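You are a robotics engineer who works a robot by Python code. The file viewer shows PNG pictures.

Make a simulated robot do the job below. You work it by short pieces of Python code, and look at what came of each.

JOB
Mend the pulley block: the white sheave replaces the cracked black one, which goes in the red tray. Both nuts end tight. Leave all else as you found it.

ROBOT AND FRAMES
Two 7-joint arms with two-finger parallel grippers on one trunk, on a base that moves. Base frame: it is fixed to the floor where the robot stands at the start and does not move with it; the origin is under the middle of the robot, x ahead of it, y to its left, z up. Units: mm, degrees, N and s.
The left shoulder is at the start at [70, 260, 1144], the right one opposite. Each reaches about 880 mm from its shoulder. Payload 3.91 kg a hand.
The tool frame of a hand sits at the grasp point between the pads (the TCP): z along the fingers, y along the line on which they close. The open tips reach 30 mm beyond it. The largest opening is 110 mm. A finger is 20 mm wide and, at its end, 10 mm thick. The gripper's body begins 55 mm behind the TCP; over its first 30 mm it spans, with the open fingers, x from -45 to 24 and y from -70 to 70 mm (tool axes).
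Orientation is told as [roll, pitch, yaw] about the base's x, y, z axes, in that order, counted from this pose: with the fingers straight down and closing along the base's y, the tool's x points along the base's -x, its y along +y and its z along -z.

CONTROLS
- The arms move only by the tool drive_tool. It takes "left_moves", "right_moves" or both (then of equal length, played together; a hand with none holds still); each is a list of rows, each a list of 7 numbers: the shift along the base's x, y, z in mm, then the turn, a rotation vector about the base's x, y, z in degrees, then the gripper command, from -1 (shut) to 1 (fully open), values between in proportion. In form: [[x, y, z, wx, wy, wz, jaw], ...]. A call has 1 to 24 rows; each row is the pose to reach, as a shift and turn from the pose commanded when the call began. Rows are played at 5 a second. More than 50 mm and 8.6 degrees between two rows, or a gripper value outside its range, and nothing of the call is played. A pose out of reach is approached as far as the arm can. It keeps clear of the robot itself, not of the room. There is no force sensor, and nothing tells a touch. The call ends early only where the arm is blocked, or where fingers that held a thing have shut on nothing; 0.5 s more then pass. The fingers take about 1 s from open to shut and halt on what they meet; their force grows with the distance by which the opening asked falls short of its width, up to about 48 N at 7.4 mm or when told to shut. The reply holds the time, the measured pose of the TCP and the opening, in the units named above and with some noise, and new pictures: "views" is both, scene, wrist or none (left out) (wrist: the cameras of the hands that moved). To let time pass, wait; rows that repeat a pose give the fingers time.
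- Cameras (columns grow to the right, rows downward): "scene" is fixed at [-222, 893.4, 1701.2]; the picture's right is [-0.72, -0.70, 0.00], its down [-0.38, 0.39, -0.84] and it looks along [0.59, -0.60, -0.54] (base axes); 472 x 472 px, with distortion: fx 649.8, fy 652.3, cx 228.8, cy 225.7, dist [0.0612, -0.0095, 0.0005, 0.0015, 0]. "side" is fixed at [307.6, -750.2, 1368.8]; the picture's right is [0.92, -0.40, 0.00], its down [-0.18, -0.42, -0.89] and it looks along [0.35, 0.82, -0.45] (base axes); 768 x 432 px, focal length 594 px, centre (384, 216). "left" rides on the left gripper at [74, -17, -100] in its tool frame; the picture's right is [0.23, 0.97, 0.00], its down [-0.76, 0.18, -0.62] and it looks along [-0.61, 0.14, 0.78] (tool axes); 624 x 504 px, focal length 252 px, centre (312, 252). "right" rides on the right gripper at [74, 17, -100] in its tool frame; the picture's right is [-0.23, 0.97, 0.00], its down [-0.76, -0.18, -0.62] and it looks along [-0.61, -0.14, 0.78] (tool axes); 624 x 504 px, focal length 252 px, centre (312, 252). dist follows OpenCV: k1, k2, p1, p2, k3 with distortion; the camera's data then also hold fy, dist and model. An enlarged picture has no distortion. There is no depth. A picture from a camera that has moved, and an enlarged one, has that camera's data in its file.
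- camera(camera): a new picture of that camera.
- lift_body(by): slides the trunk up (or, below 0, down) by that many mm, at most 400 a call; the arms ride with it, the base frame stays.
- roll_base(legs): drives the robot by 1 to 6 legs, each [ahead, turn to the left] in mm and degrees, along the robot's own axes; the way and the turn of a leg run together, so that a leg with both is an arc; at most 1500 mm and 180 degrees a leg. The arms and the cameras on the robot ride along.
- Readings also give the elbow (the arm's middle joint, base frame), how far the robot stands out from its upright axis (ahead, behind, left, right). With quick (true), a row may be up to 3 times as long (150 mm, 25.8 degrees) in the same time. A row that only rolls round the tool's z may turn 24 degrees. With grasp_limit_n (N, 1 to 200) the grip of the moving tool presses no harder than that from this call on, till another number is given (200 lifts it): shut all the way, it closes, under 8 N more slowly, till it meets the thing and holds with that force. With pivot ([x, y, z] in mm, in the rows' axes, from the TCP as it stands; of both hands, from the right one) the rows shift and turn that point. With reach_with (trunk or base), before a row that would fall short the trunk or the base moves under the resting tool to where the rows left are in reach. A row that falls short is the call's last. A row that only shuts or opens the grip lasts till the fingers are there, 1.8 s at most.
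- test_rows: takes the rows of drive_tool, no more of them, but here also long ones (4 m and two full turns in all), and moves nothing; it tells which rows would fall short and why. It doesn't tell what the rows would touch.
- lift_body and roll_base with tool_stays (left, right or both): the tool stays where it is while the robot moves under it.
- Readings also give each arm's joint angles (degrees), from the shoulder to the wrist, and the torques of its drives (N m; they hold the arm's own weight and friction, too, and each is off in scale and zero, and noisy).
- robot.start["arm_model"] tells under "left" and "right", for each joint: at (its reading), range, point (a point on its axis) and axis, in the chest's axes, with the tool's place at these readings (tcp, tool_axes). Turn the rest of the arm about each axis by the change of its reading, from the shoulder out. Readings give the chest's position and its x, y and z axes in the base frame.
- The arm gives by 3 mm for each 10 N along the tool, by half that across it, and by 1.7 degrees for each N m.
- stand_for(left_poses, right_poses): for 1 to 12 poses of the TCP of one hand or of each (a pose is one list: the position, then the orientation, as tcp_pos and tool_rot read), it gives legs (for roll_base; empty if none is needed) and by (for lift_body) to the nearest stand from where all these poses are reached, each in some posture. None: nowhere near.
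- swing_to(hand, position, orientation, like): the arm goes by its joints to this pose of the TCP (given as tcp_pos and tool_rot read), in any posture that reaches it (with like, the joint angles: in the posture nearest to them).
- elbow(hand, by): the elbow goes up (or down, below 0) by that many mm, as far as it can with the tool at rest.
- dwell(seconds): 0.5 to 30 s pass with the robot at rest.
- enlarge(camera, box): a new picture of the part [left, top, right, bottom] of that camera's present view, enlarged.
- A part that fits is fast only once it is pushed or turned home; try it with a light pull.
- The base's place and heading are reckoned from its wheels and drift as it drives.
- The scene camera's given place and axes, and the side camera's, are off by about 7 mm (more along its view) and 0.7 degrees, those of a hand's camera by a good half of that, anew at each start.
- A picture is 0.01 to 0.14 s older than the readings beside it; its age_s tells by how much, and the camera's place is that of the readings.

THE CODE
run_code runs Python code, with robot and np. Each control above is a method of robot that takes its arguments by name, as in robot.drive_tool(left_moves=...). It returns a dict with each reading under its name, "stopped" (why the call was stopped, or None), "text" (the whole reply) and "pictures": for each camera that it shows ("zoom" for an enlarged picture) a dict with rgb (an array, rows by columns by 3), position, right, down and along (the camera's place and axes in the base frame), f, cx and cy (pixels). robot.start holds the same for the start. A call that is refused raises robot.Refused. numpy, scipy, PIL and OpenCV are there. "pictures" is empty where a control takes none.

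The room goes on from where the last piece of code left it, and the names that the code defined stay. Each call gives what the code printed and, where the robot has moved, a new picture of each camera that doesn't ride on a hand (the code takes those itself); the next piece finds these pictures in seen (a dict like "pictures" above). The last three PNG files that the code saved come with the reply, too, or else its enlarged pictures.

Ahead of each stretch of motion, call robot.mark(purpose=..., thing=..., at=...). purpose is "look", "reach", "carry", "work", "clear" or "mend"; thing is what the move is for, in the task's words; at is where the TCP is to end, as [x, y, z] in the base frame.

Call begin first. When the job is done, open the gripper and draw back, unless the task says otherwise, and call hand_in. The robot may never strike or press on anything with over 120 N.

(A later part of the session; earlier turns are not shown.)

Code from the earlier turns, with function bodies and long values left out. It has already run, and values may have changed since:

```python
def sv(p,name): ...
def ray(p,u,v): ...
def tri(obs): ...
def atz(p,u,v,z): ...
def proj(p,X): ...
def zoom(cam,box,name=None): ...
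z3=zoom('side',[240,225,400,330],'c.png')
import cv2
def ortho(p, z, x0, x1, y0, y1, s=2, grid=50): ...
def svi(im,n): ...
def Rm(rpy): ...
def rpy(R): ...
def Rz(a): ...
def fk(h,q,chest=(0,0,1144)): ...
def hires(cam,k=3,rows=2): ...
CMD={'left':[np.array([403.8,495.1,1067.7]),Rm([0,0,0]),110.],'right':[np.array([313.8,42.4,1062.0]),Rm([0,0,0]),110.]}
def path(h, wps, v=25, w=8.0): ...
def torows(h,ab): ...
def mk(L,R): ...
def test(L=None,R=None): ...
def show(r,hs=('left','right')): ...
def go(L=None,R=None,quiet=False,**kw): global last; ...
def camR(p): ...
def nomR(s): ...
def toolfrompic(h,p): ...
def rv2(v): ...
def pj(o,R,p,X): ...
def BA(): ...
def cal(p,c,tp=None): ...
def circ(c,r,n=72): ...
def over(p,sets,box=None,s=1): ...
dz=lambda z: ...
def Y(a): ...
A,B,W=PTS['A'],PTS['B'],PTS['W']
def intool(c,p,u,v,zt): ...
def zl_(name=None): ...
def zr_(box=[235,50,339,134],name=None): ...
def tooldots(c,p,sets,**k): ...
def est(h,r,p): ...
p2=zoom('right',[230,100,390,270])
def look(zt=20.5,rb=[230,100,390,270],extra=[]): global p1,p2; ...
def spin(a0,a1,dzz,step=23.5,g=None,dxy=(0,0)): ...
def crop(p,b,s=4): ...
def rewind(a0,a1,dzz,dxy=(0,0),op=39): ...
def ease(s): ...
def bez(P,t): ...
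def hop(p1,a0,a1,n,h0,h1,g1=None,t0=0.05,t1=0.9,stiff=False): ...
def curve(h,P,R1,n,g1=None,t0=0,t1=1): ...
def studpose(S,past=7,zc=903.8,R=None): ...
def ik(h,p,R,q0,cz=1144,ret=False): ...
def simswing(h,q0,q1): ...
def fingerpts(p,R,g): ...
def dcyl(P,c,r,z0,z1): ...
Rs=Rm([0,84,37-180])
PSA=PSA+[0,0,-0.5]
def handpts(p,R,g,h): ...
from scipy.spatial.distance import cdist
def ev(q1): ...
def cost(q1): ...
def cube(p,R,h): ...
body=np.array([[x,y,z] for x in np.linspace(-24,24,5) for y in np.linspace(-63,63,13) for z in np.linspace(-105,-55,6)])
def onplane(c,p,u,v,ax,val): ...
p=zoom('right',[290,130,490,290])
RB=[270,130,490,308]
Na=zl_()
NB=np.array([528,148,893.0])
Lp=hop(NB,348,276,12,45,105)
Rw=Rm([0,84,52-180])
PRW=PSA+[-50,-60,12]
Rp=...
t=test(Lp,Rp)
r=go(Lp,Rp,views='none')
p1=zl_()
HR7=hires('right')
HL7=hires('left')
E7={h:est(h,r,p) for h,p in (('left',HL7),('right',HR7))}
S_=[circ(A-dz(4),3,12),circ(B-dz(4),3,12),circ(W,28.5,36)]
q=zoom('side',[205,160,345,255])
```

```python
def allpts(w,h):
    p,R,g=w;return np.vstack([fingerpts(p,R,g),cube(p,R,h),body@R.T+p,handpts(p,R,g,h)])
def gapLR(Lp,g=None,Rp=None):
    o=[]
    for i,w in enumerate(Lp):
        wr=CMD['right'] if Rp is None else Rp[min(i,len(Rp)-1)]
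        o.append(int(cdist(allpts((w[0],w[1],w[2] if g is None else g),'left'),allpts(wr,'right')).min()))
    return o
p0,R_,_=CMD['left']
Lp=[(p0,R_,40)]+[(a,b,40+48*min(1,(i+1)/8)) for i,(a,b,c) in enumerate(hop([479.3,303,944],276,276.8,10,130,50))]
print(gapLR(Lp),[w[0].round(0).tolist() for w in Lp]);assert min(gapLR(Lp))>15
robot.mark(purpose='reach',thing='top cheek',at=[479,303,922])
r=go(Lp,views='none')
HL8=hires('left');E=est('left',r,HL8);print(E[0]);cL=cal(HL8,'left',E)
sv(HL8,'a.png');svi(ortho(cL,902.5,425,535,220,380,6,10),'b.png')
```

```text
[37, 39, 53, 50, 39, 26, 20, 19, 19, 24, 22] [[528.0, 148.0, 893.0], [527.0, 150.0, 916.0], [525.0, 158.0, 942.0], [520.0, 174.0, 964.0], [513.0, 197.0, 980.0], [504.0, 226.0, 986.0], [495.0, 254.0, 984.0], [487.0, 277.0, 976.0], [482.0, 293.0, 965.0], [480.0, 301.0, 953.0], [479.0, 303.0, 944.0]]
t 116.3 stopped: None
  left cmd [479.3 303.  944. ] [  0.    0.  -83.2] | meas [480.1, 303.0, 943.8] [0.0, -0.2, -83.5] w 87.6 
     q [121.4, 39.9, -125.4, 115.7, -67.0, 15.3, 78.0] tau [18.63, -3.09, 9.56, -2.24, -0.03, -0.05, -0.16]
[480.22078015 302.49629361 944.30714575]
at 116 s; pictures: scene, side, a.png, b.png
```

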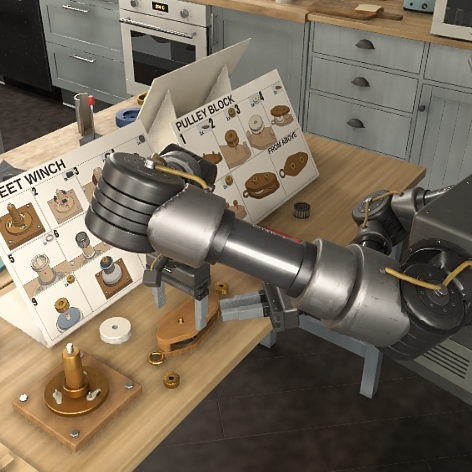

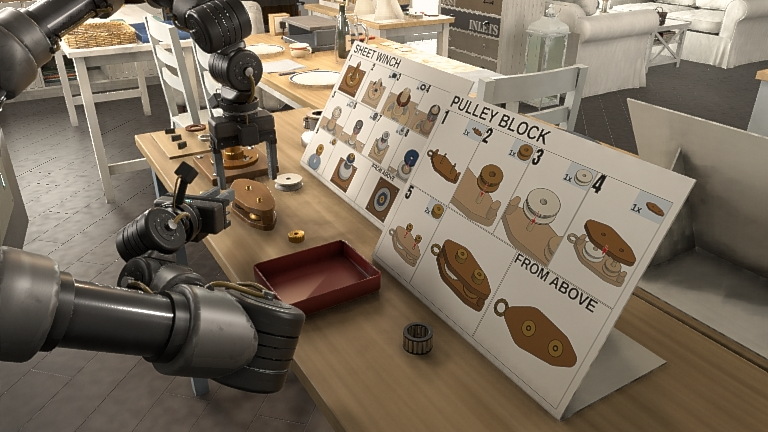

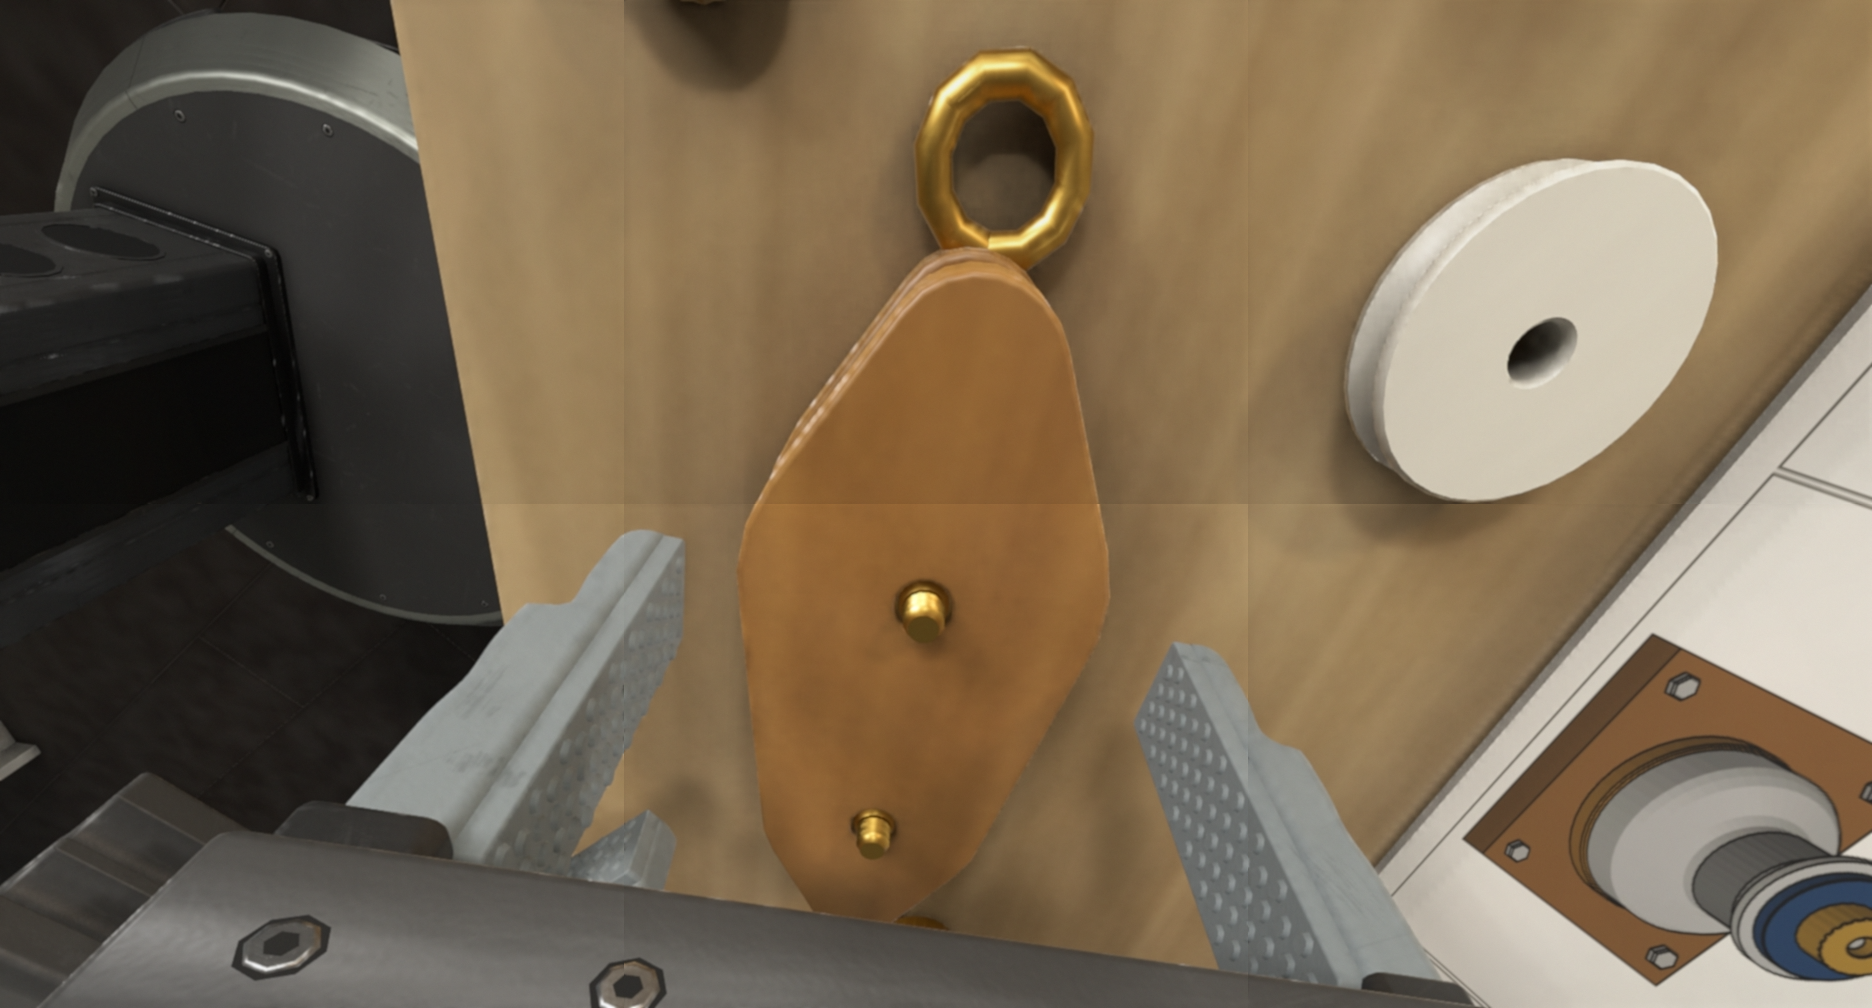

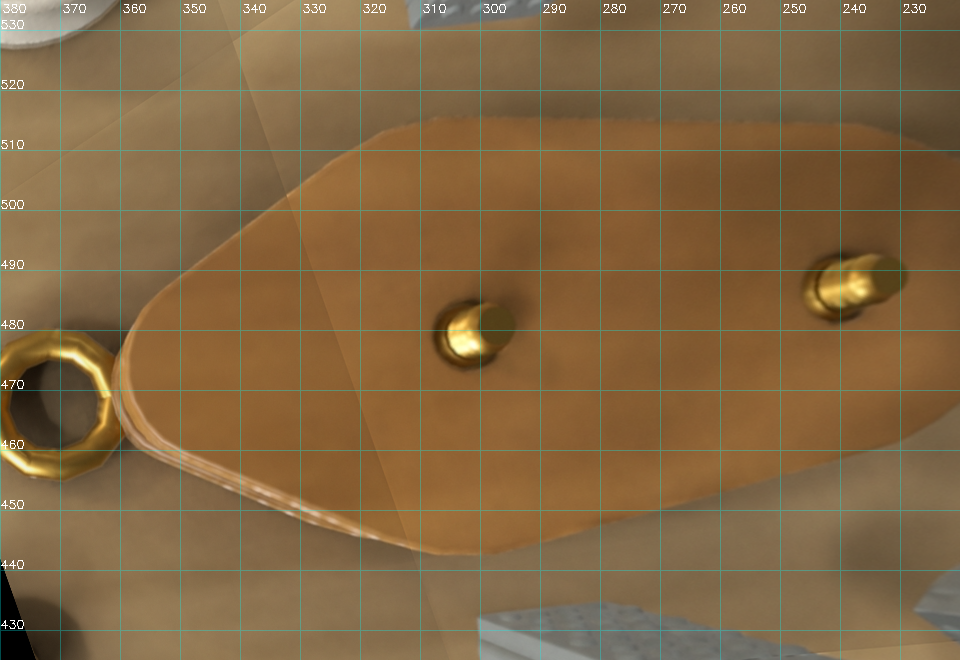

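```python
print(atz(cL,923,606,902.5),atz(cL,874,826,902.5),'W',atz(cL,1542,353,877.5))
PC=np.array([478.7,303.0,922.3]);YC=277.4
p0=CMD['left'][0]
r=go([(p0+(PC-p0)*s,Y(YC),g) for s,g in ((.15,88),(.45,86),(.8,84),(1,82))]+[(PC,Y(YC),0)],views='none',grasp_limit_n=20)
def lookC(name='a.png'):
    global p1,p2,p3
    p1=zoom('left',[215,150,405,304]);p2=zoom('right',[265,110,475,280]);p3=zoom('side',[205,140,335,240])
    svi(np.hstack([p1['rgb'],p2['rgb']]),name);sv(p3,'c.png')
lookC();G0=p1
```

```text
[478.95011762 302.27911086 902.5       ] [487.00782395 240.67603356 902.5       ] W [577.38052425 379.67776062 877.5       ]
t 118.6 stopped: None
  left cmd [478.7 303.  922.3] [  0.    0.  -82.6] | meas [479.4, 303.5, 923.9] [-0.2, -0.3, -82.5] w 72.8 
     q [118.5, 40.0, -125.6, 115.5, -65.9, 12.6, 79.0] tau [19.04, -3.05, 9.48, -1.72, -0.2, 0.07, -0.14]
at 119 s; pictures: scene, side, a.png, c.png
```

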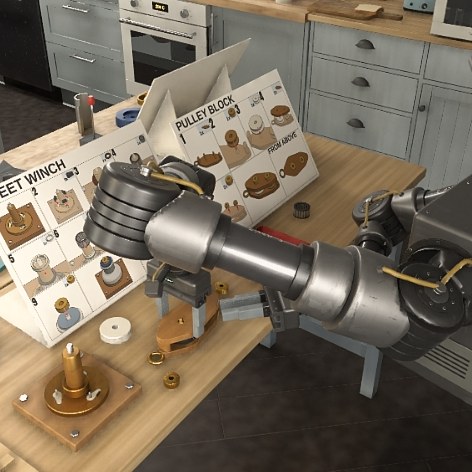

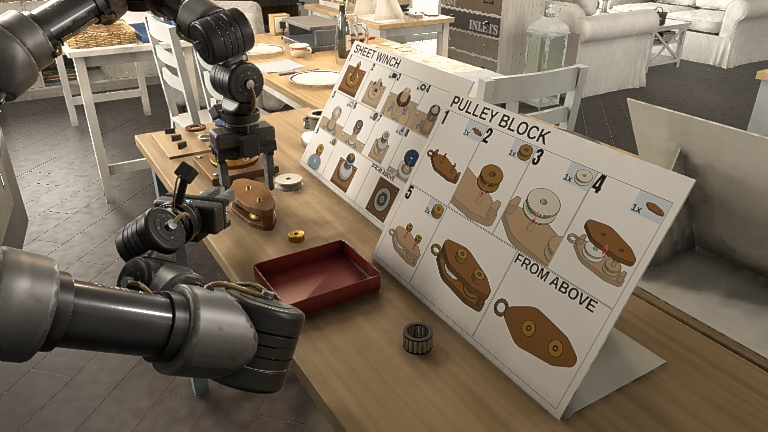

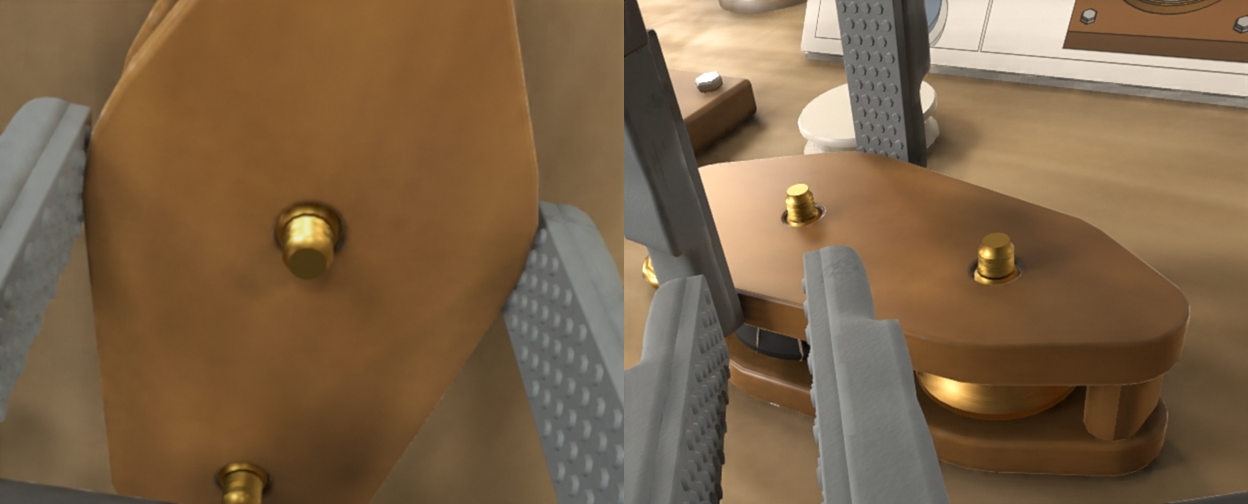

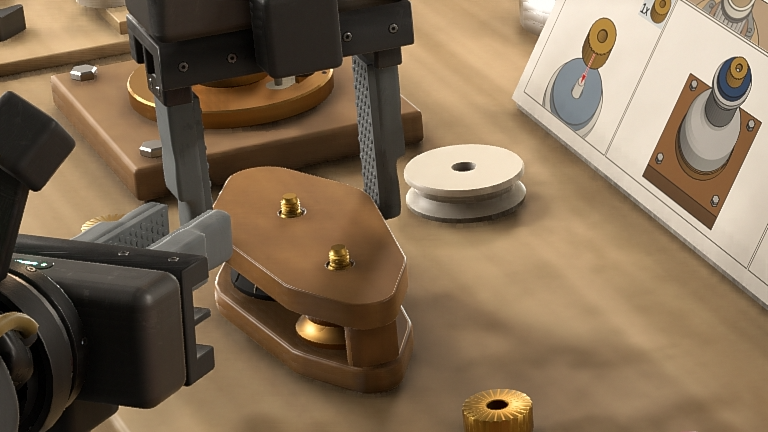

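```python
PCP=np.array([590,277,892.2])
robot.mark(purpose='carry',thing='top cheek',at=list(map(float,PCP)))
r=go([(PC+dz(z),Y(YC),0) for z in (1.5,4,8,13,19,25,30)],views='none',grasp_limit_n=30)
lookC();G1=p1;G1r=p2;G1s=p3
```

```text
t 120.5 stopped: None
  left cmd [478.7 303.  952.3] [  0.    0.  -82.6] | meas [479.9, 303.2, 952.1] [-0.2, -0.3, -82.5] w 72.9 
     q [121.7, 40.1, -124.1, 115.6, -68.3, 16.2, 78.9] tau [19.74, -2.63, 10.08, -2.35, -0.23, 0.15, -0.18]
at 121 s; pictures: scene, side, a.png, c.png
```

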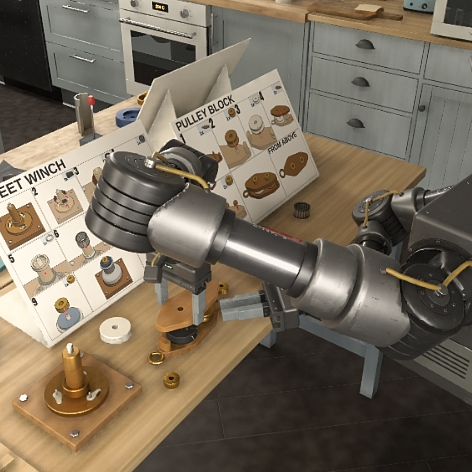

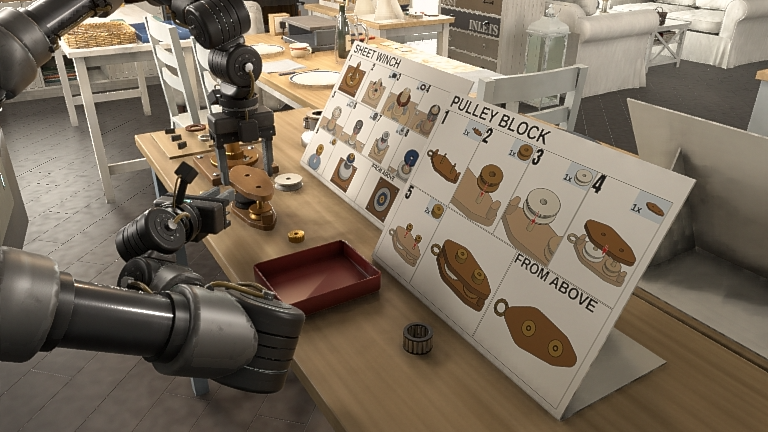

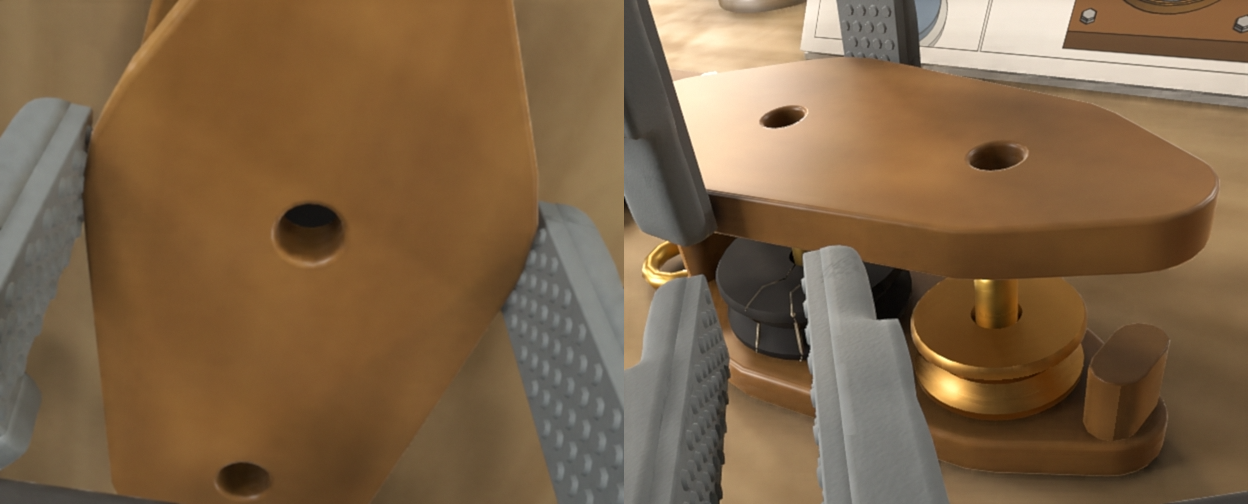

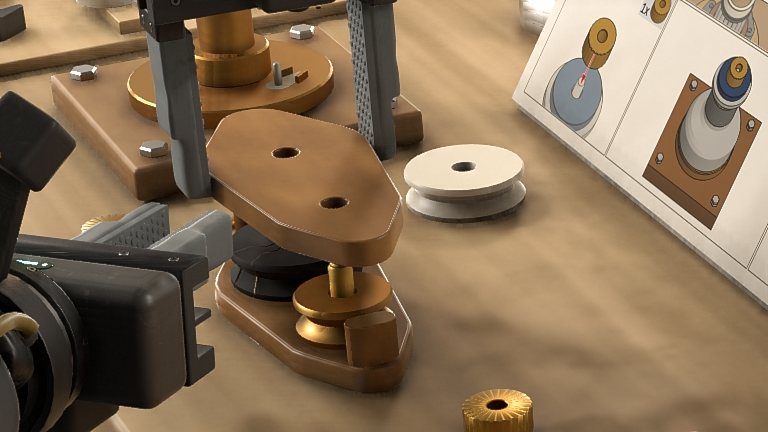

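```python
Lp=curve('left',[[495,299,966],[590,277,985],PCP+dz(25),PCP],Y(YC),10)
r=go(Lp,views='none')
G2=zoom('left',[215,150,405,304]);print(est('left',r,G2)[0])
assert abs(r['left_tcp_pos'][2]-PCP[2])<3 and r['left_grip_width']>70
robot.mark(purpose='reach',thing='cracked black sheave',at=[478.7,302.8,904])
Lp=[(PCP,Y(YC),84)]+[(a,b,84-12*np.clip((i-2)/5,0,1)) for i,(a,b,c) in enumerate(hop([478.5,302.8,928],YC,YC,10,110,60))]
print([w[0].round(0).tolist() for w in Lp],gapLR(Lp),[round(dcyl(fingerpts(*w),A,5,860,911)) for w in Lp])
assert min(dcyl(fingerpts(*w),A,5,860,911) for w in Lp)>10
r=go(Lp,views='none')
HL9=hires('left');E=est('left',r,HL9);print(E[0]);cL=cal(HL9,'left',E)
svi(tooldots('left',HL9,[circ([0,0,38.3],28.5),circ([0,0,17.7],3,12)]),'a.png');zoom('side',[205,140,365,255],'c.png')
```

```text
t 122.9 stopped: None
  left cmd [590.  277.  892.2] [  0.    0.  -82.6] | meas [590.1, 276.7, 891.8] [0.1, 0.0, -82.4] w 72.9 
     q [108.7, 27.2, -124.5, 85.9, -65.5, 18.2, 65.1] tau [23.3, -1.15, 9.07, -2.72, 0.06, 0.01, -0.2]
[590.11238901 275.85648163 891.97358087]
[[590.0, 277.0, 892.0], [589.0, 277.0, 912.0], [583.0, 279.0, 934.0], [572.0, 281.0, 954.0], [555.0, 285.0, 968.0], [534.0, 290.0, 974.0], [514.0, 295.0, 972.0], [497.0, 299.0, 964.0], [485.0, 301.0, 952.0], [480.0, 302.0, 939.0], [478.0, 303.0, 928.0]] [86, 89, 84, 75, 65, 52, 43, 37, 32, 26, 25] [52, 50, 49, 41, 35, 33, 31, 27, 27, 30, 31]
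t 125.8 stopped: None
  left cmd [478.5 302.8 928. ] [  0.    0.  -82.6] | meas [477.5, 301.5, 929.0] [0.1, -0.1, -82.4] w 71.9 
     q [117.1, 40.8, -121.7, 115.8, -69.5, 12.4, 79.1] tau [19.57, -2.81, 10.22, -1.2, -0.07, 0.16, -0.11]
[477.69938575 301.61295978 928.50856729]
at 126 s; pictures: scene, side, a.png, c.png
```

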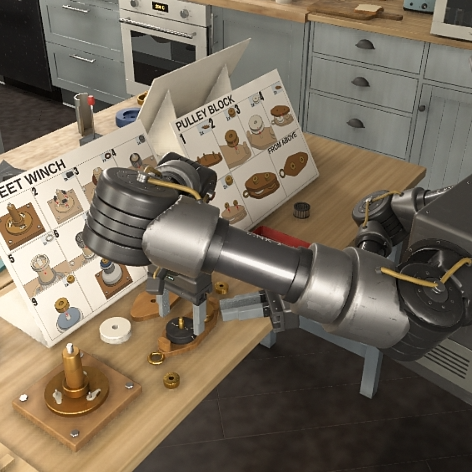

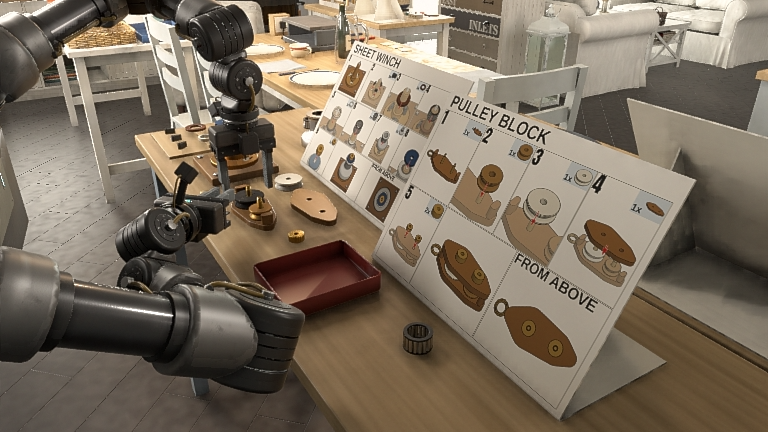

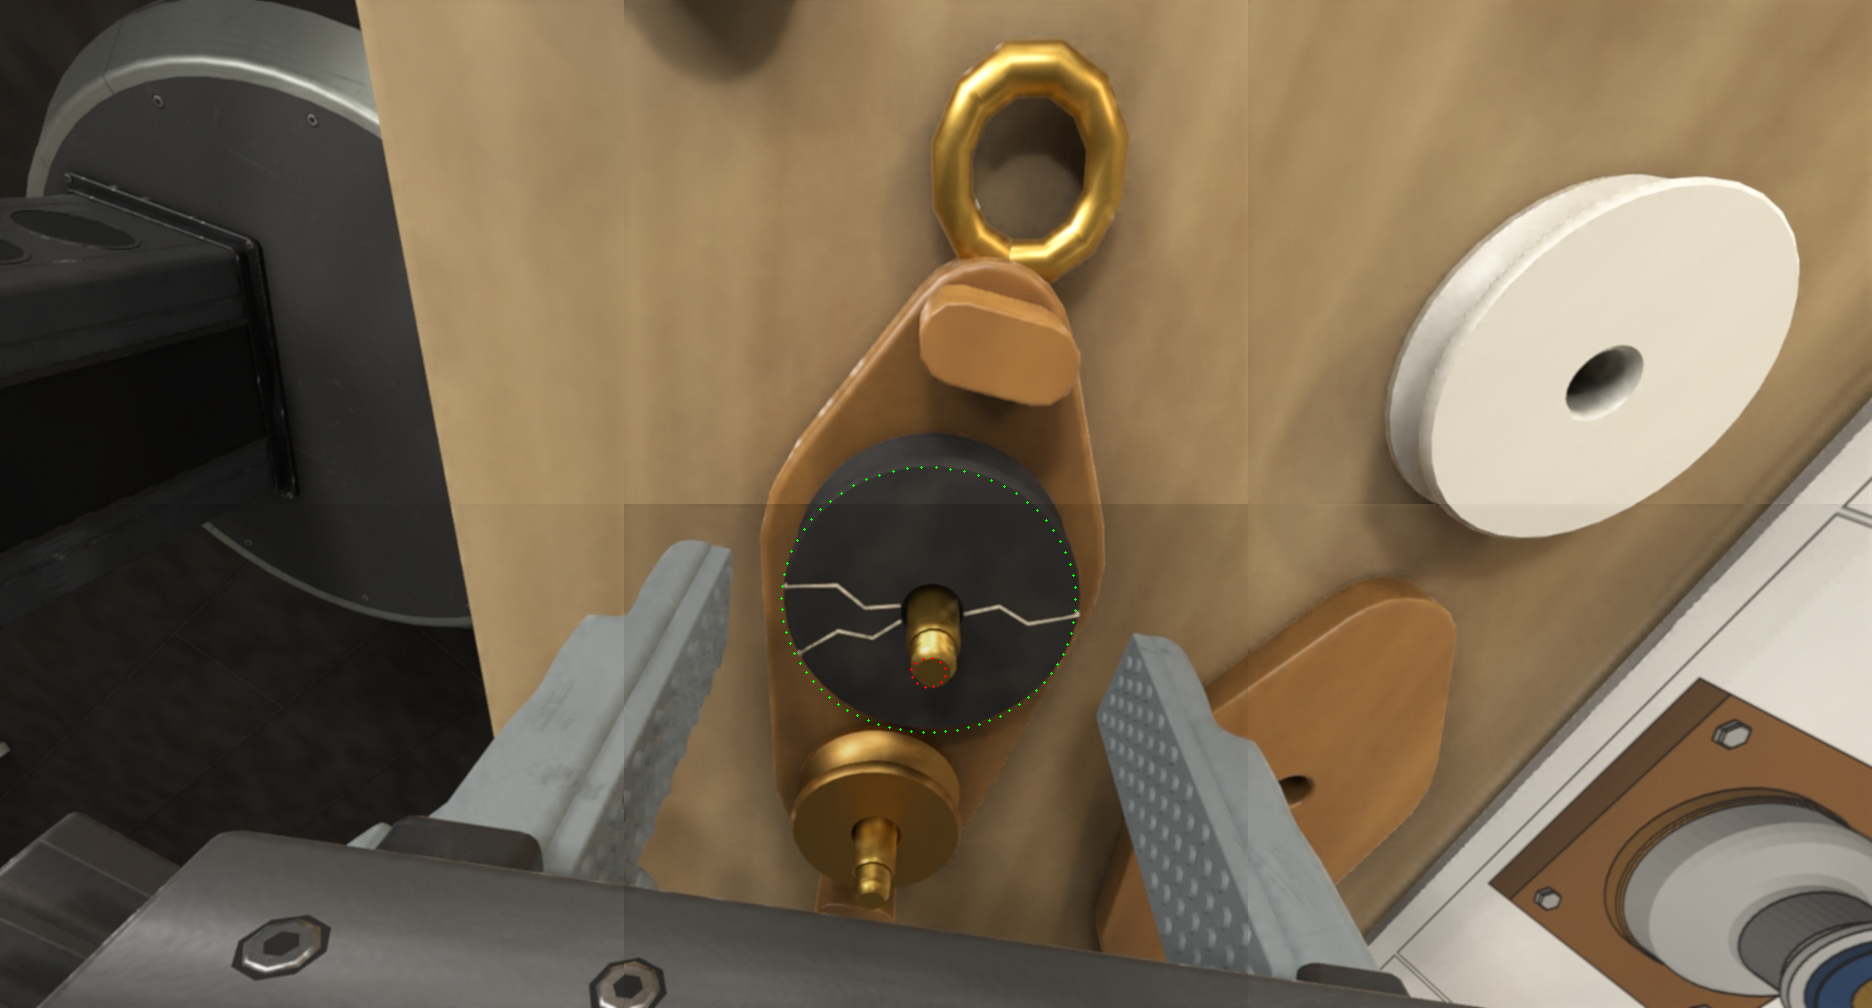

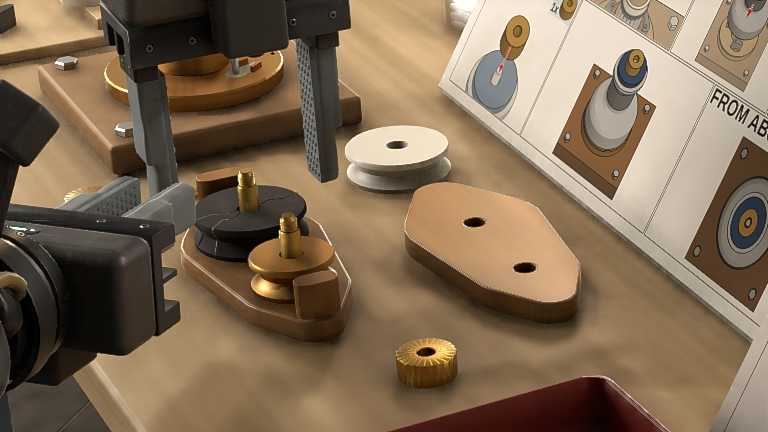

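```python
c3=cal(z3,'side');TC=np.array([atz(c3,*uv,889) for uv in ((110,163),(480,58),(640,200),(238,330))]);print(TC.round(0),TC.mean(0))
PK=np.array([478.8,303.0,903.4]);p0=CMD['left'][0]
r=go([(p0+(PK-p0)*s,Y(YC),g) for s,g in ((.15,72),(.45,71),(.8,69),(1,68))]+[(PK,Y(YC),0)],views='none',grasp_limit_n=14)
lookC('b.png');K0=p1
assert 53<r['left_grip_width']<59
PT_=np.r_[TC.mean(0)[:2],896.0]
robot.mark(purpose='carry',thing='cracked black sheave',at=list(map(float,PT_)))
r=go([(PK+dz(z),Y(YC),0) for z in (2,6,12,20,29,38,46)],views='none')
lookC();K1=p1;K1r=p2;K1s=p3
```

```text
[[432.  47. 889.]
 [587.  69. 889.]
 [605. -55. 889.]
 [449. -77. 889.]] [518.07229322  -4.33807901 889.        ]
t 128.2 stopped: None
  left cmd [478.8 303.  903.4] [  0.    0.  -82.6] | meas [476.7, 303.0, 903.9] [0.0, -0.1, -82.4] w 56.0 
     q [113.8, 40.8, -122.1, 115.3, -68.1, 9.4, 78.8] tau [18.72, -3.12, 9.61, -0.44, -0.11, 0.48, -0.12]
t 130.0 stopped: None
  left cmd [478.8 303.  949.4] [  0.    0.  -82.6] | meas [478.0, 304.0, 949.7] [0.0, -0.1, -82.4] w 56.0 
     q [118.9, 41.3, -119.8, 115.6, -71.9, 15.0, 78.5] tau [18.79, -3.12, 10.2, -1.79, -0.15, 0.08, -0.16]
at 130 s; pictures: scene, side, b.png, a.png, c.png
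```

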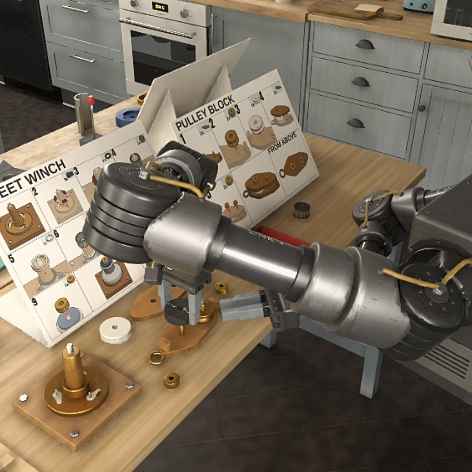

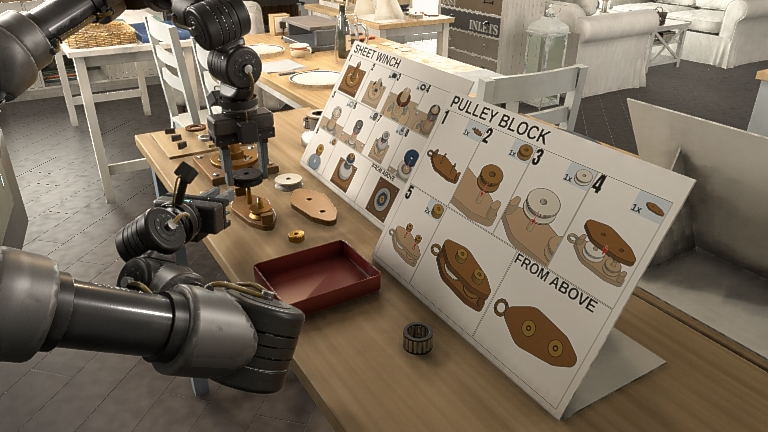

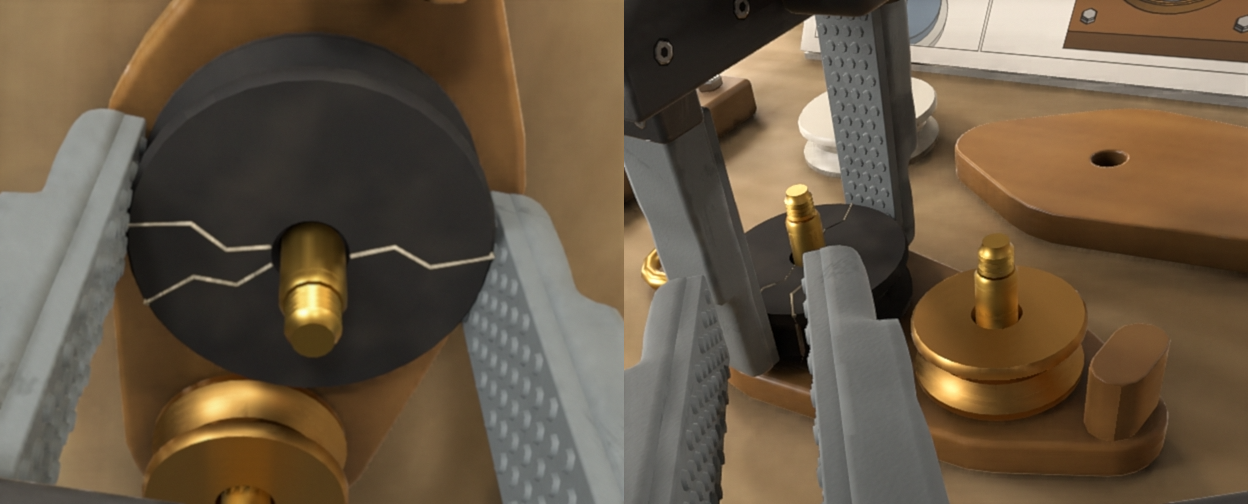

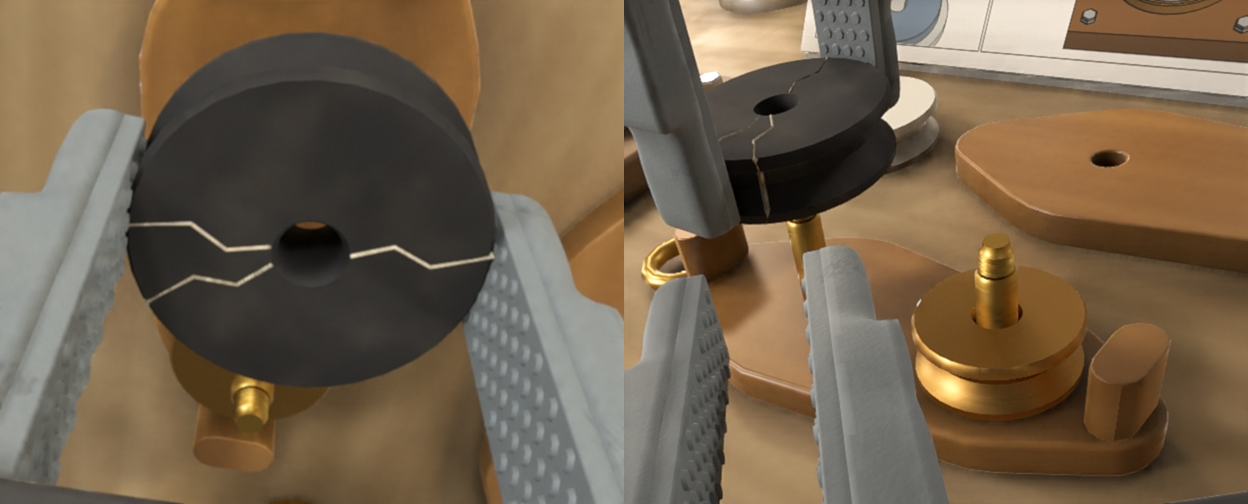

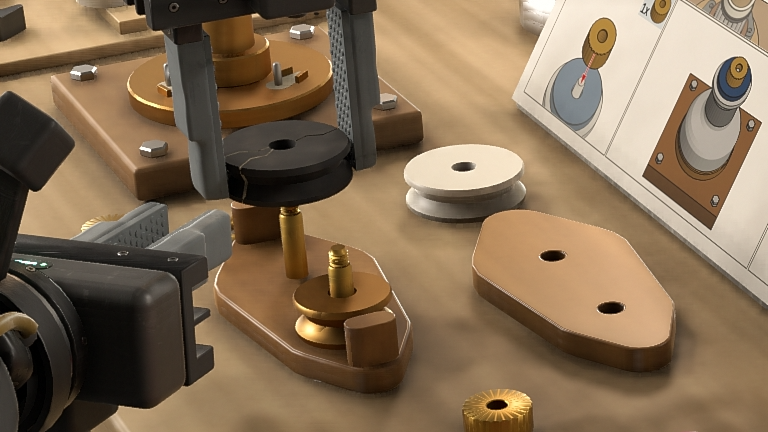

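```python
PT_=np.array([518,-2,895.0])
Lp=curve('left',[[490,290,985],[518,100,1000],PT_+[0,0,90],PT_+dz(30),PT_],Y(YC),16)
print([w[0].round(0).tolist() for w in Lp],gapLR(Lp,56));t=test(Lp);print(t);assert 'every' in t and min(gapLR(Lp,56))>15
r=go(Lp,views='none')
p=zoom('left',[104,60,520,396]);q=zoom('side',[240,205,400,330]);svi(np.hstack([p['rgb'][:432],q['rgb']]),'a.png');print(est('left',r,p)[0])
```

```text
[[481.0, 298.0, 956.0], [484.0, 287.0, 963.0], [489.0, 266.0, 970.0], [494.0, 237.0, 976.0], [499.0, 201.0, 981.0], [504.0, 161.0, 983.0], [509.0, 121.0, 981.0], [512.0, 85.0, 976.0], [515.0, 54.0, 968.0], [516.0, 31.0, 958.0], [517.0, 15.0, 945.0], [518.0, 6.0, 932.0], [518.0, 1.0, 920.0], [518.0, -1.0, 909.0], [518.0, -2.0, 901.0], [518.0, -2.0, 895.0]] [34, 26, 13, 14, 30, 39, 46, 68, 87, 96, 98, 98, 97, 92, 88, 85]
every row is in reach
Traceback (most recent call last):
  File "code55", line 3, in <module>
    print([w[0].round(0).tolist() for w in Lp],gapLR(Lp,56));t=test(Lp);print(t);assert 'every' in t and min(gapLR(Lp,56))>15
                                                                                        ^^^^^^^^^^^^^^^^^^^^^^^^^^^^^^^^^^^^^
AssertionError
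at 130 s; pictures: scene, side
```

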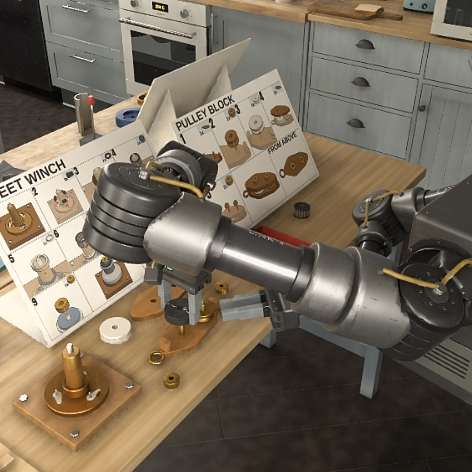

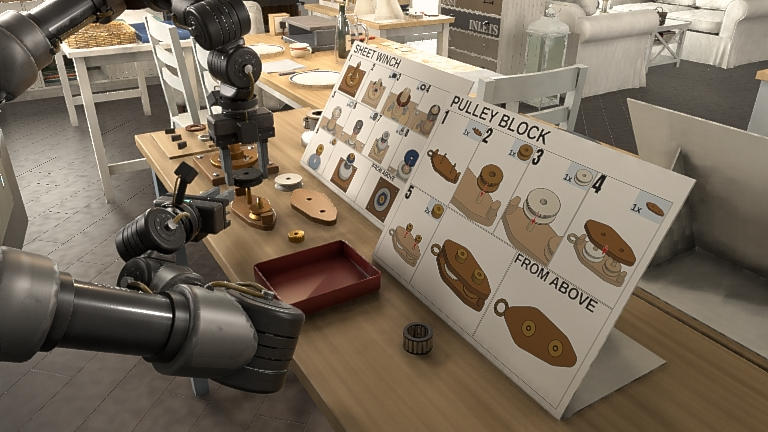

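```python
Lp=curve('left',[[520,290,995],[530,100,995],PT_+[0,0,90],PT_+dz(30),PT_],Y(YC),16)
print(gapLR(Lp,56));assert min(gapLR(Lp,56))>20
robot.mark(purpose='carry',thing='cracked black sheave',at=list(map(float,PT_)))
r=go(Lp,views='none')
p=zoom('left',[104,60,520,396]);q=zoom('side',[240,205,400,330]);svi(np.hstack([p['rgb'][:432],q['rgb']]),'a.png');print(est('left',r,p)[0])
```

```text
[37, 31, 23, 27, 45, 52, 56, 74, 92, 98, 100, 99, 97, 92, 88, 85]
t 133.5 stopped: None
  left cmd [518.  -2. 895.] [  0.    0.  -82.6] | meas [518.5, -1.9, 895.1] [0.0, -0.1, -82.4] w 56.0 
     q [106.4, -3.3, -113.6, 86.0, -66.6, 18.0, 97.1] tau [21.3, 1.33, 8.61, -2.59, 0.0, 0.02, -0.15]
[518.38403945  -2.57999302 895.72189685]
at 134 s; pictures: scene, side, a.png
```

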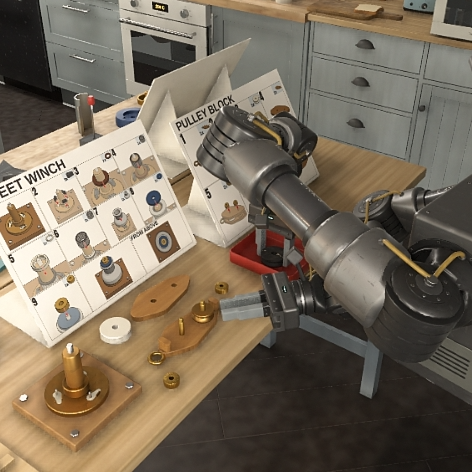

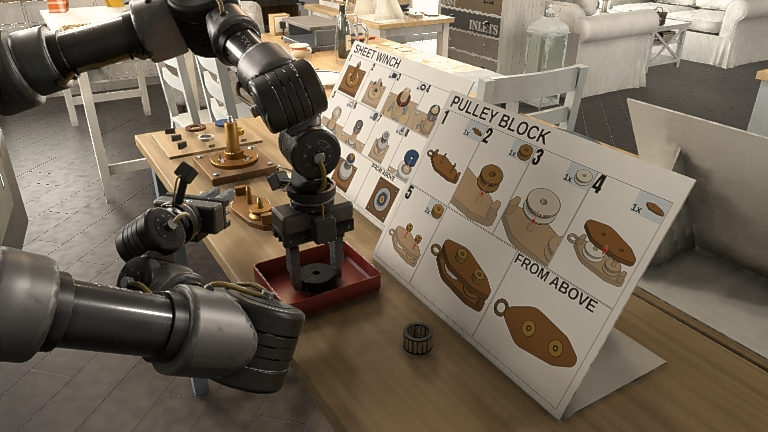

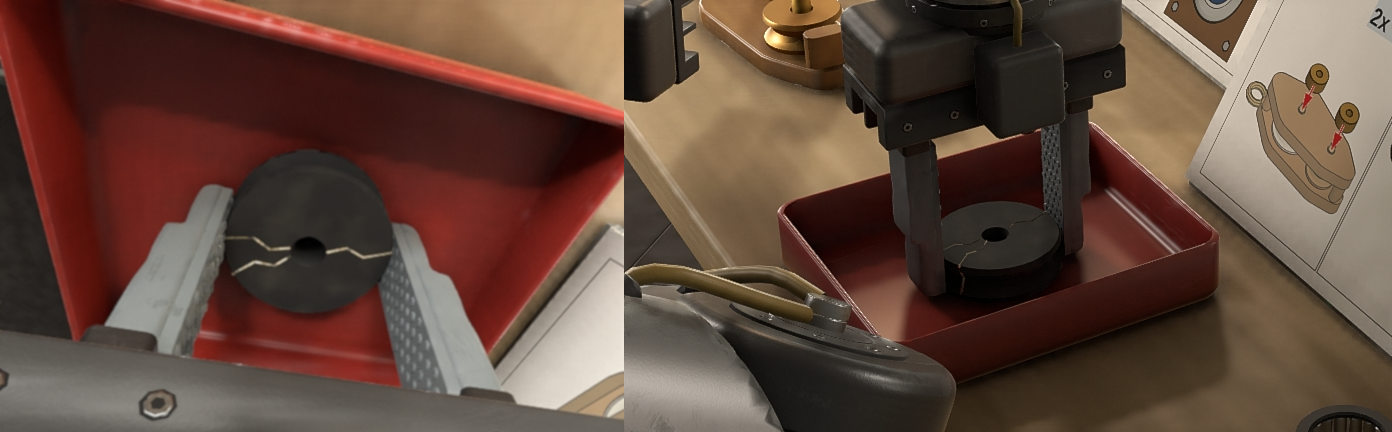

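```python
robot.mark(purpose='clear',thing='cracked black sheave',at=list(map(float,PT_)))
r=go([(PT_-dz(1),Y(YC),0),(PT_-dz(1),Y(YC),70)],views='none')
robot.mark(purpose='reach',thing='white sheave',at=[577,380.5,891])
Lp=hop([577.3,380.8,915],YC,YC,15,115,85,g1=72,stiff=True)
print([w[0].round(0).tolist() for w in Lp],gapLR(Lp),max(np.linalg.norm(a[0]-b[0]) for a,b in zip(Lp,Lp[1:])))
if max(np.linalg.norm(a[0]-b[0]) for a,b in zip(Lp,Lp[1:]))>49: Lp=hop([577.3,380.8,915],YC,YC,19,115,85,g1=72,stiff=True)
assert min(gapLR(Lp))>20
r=go(Lp,views='none')
p=zoom('left',[215,130,405,284]);print(est('left',r,p)[0]);Wp=p
svi(tooldots('left',p,[circ([0,0,37.7],28.5),circ([0,0,37.7],5.7,16)]),'a.png');zoom('side',[205,140,405,330],'c.png')
```

```text
t 134.2 stopped: None
  left cmd [518.  -2. 894.] [  0.    0.  -82.6] | meas [518.1, -1.2, 894.8] [0.0, 0.0, -82.4] w 70.3 
     q [106.2, -3.4, -113.7, 86.0, -66.6, 17.8, 97.1] tau [22.46, 2.06, 9.27, -2.3, -0.03, 0.0, -0.15]
[[518.0, -2.0, 907.0], [518.0, 1.0, 923.0], [520.0, 9.0, 940.0], [522.0, 27.0, 956.0], [527.0, 59.0, 970.0], [534.0, 104.0, 980.0], [543.0, 160.0, 985.0], [552.0, 219.0, 985.0], [561.0, 275.0, 981.0], [568.0, 320.0, 973.0], [573.0, 352.0, 962.0], [576.0, 370.0, 949.0], [577.0, 378.0, 937.0], [577.0, 381.0, 925.0], [577.0, 381.0, 915.0]] [91, 99, 101, 102, 89, 70, 69, 64, 74, 100, 125, 139, 141, 138, 136] 60.19411249574386
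t 138.5 stopped: None
  left cmd [577.3 380.8 915. ] [  0.    0.  -82.6] | meas [575.0, 380.9, 915.9] [0.0, -0.1, -82.4] w 70.3 
     q [113.3, 38.0, -128.0, 85.8, -68.2, 19.7, 53.0] tau [22.1, -3.03, 9.4, -2.26, -0.05, 0.0, -0.14]
[575.08060765 380.61752149 915.77810429]
at 139 s; pictures: scene, side, a.png, c.png
```

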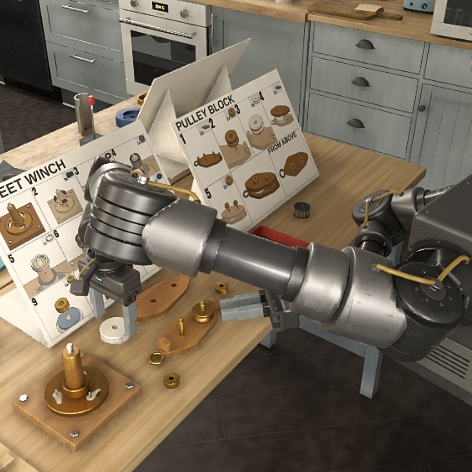

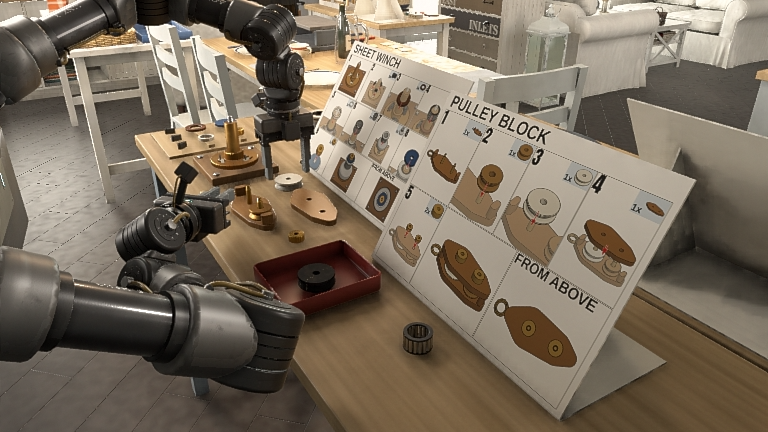

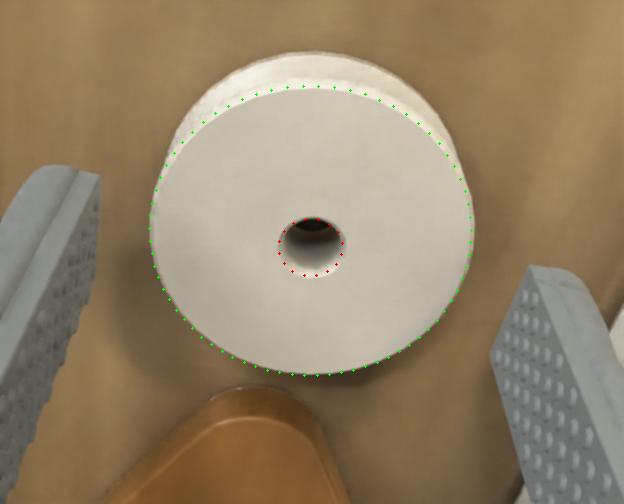

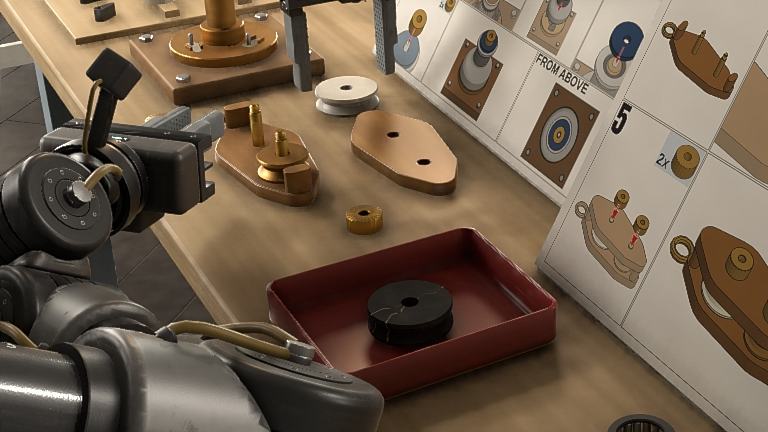

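```python
PW=np.array([577.5,380.7,891.1]);p0=CMD['left'][0]
r=go([(p0+(PW-p0)*s,Y(YC),70) for s in (.15,.45,.8,1)]+[(PW,Y(YC),0)],views='none',grasp_limit_n=16)
W0=zoom('left',[215,150,405,304])
assert 53<r['left_grip_width']<59
robot.mark(purpose='carry',thing='white sheave',at=list(map(float,PK)))
Lp=curve('left',[PW+dz(85),[500,320,985],PK+dz(62),PK+dz(46)],Y(YC),11)
print([w[0].round(0).tolist() for w in Lp])
r=go(Lp,views='none')
lookC();W1=p1;W1r=p2;W1s=p3
def blend(a,b): 
    g=lambda x:cv2.Canny(cv2.GaussianBlur(x['rgb'],(3,3),0),25,70)>0
    im=b['rgb'].copy();im[g(a)]=(0,255,0);return im
svi(np.hstack([blend(K1,W1),blend(K1r,W1r)]),'b.png');svi(blend(K1s,W1s),'c.png')
```

```text
t 141.2 stopped: None
  left cmd [577.5 380.7 891.1] [  0.    0.  -82.6] | meas [577.3, 381.5, 891.0] [-0.1, 0.0, -82.5] w 57.4 
     q [110.3, 38.2, -127.9, 85.3, -66.3, 17.8, 53.0] tau [22.29, -2.53, 9.62, -2.05, -0.13, 0.12, -0.14]
[[576.0, 380.0, 909.0], [570.0, 375.0, 929.0], [559.0, 366.0, 947.0], [544.0, 354.0, 960.0], [526.0, 340.0, 968.0], [510.0, 327.0, 970.0], [496.0, 317.0, 968.0], [487.0, 309.0, 964.0], [481.0, 305.0, 958.0], [479.0, 303.0, 953.0], [479.0, 303.0, 949.0]]
t 143.7 stopped: None
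  left cmd [478.8 303.  949.4] [  0.    0.  -82.6] | meas [477.6, 305.0, 950.0] [0.0, 0.0, -82.5] w 56.9 
     q [117.8, 41.7, -117.8, 115.5, -73.5, 14.7, 78.4] tau [18.8, -3.32, 10.55, -1.52, -0.03, -0.04, -0.11]
at 144 s; pictures: scene, side, a.png, b.png, c.png
```

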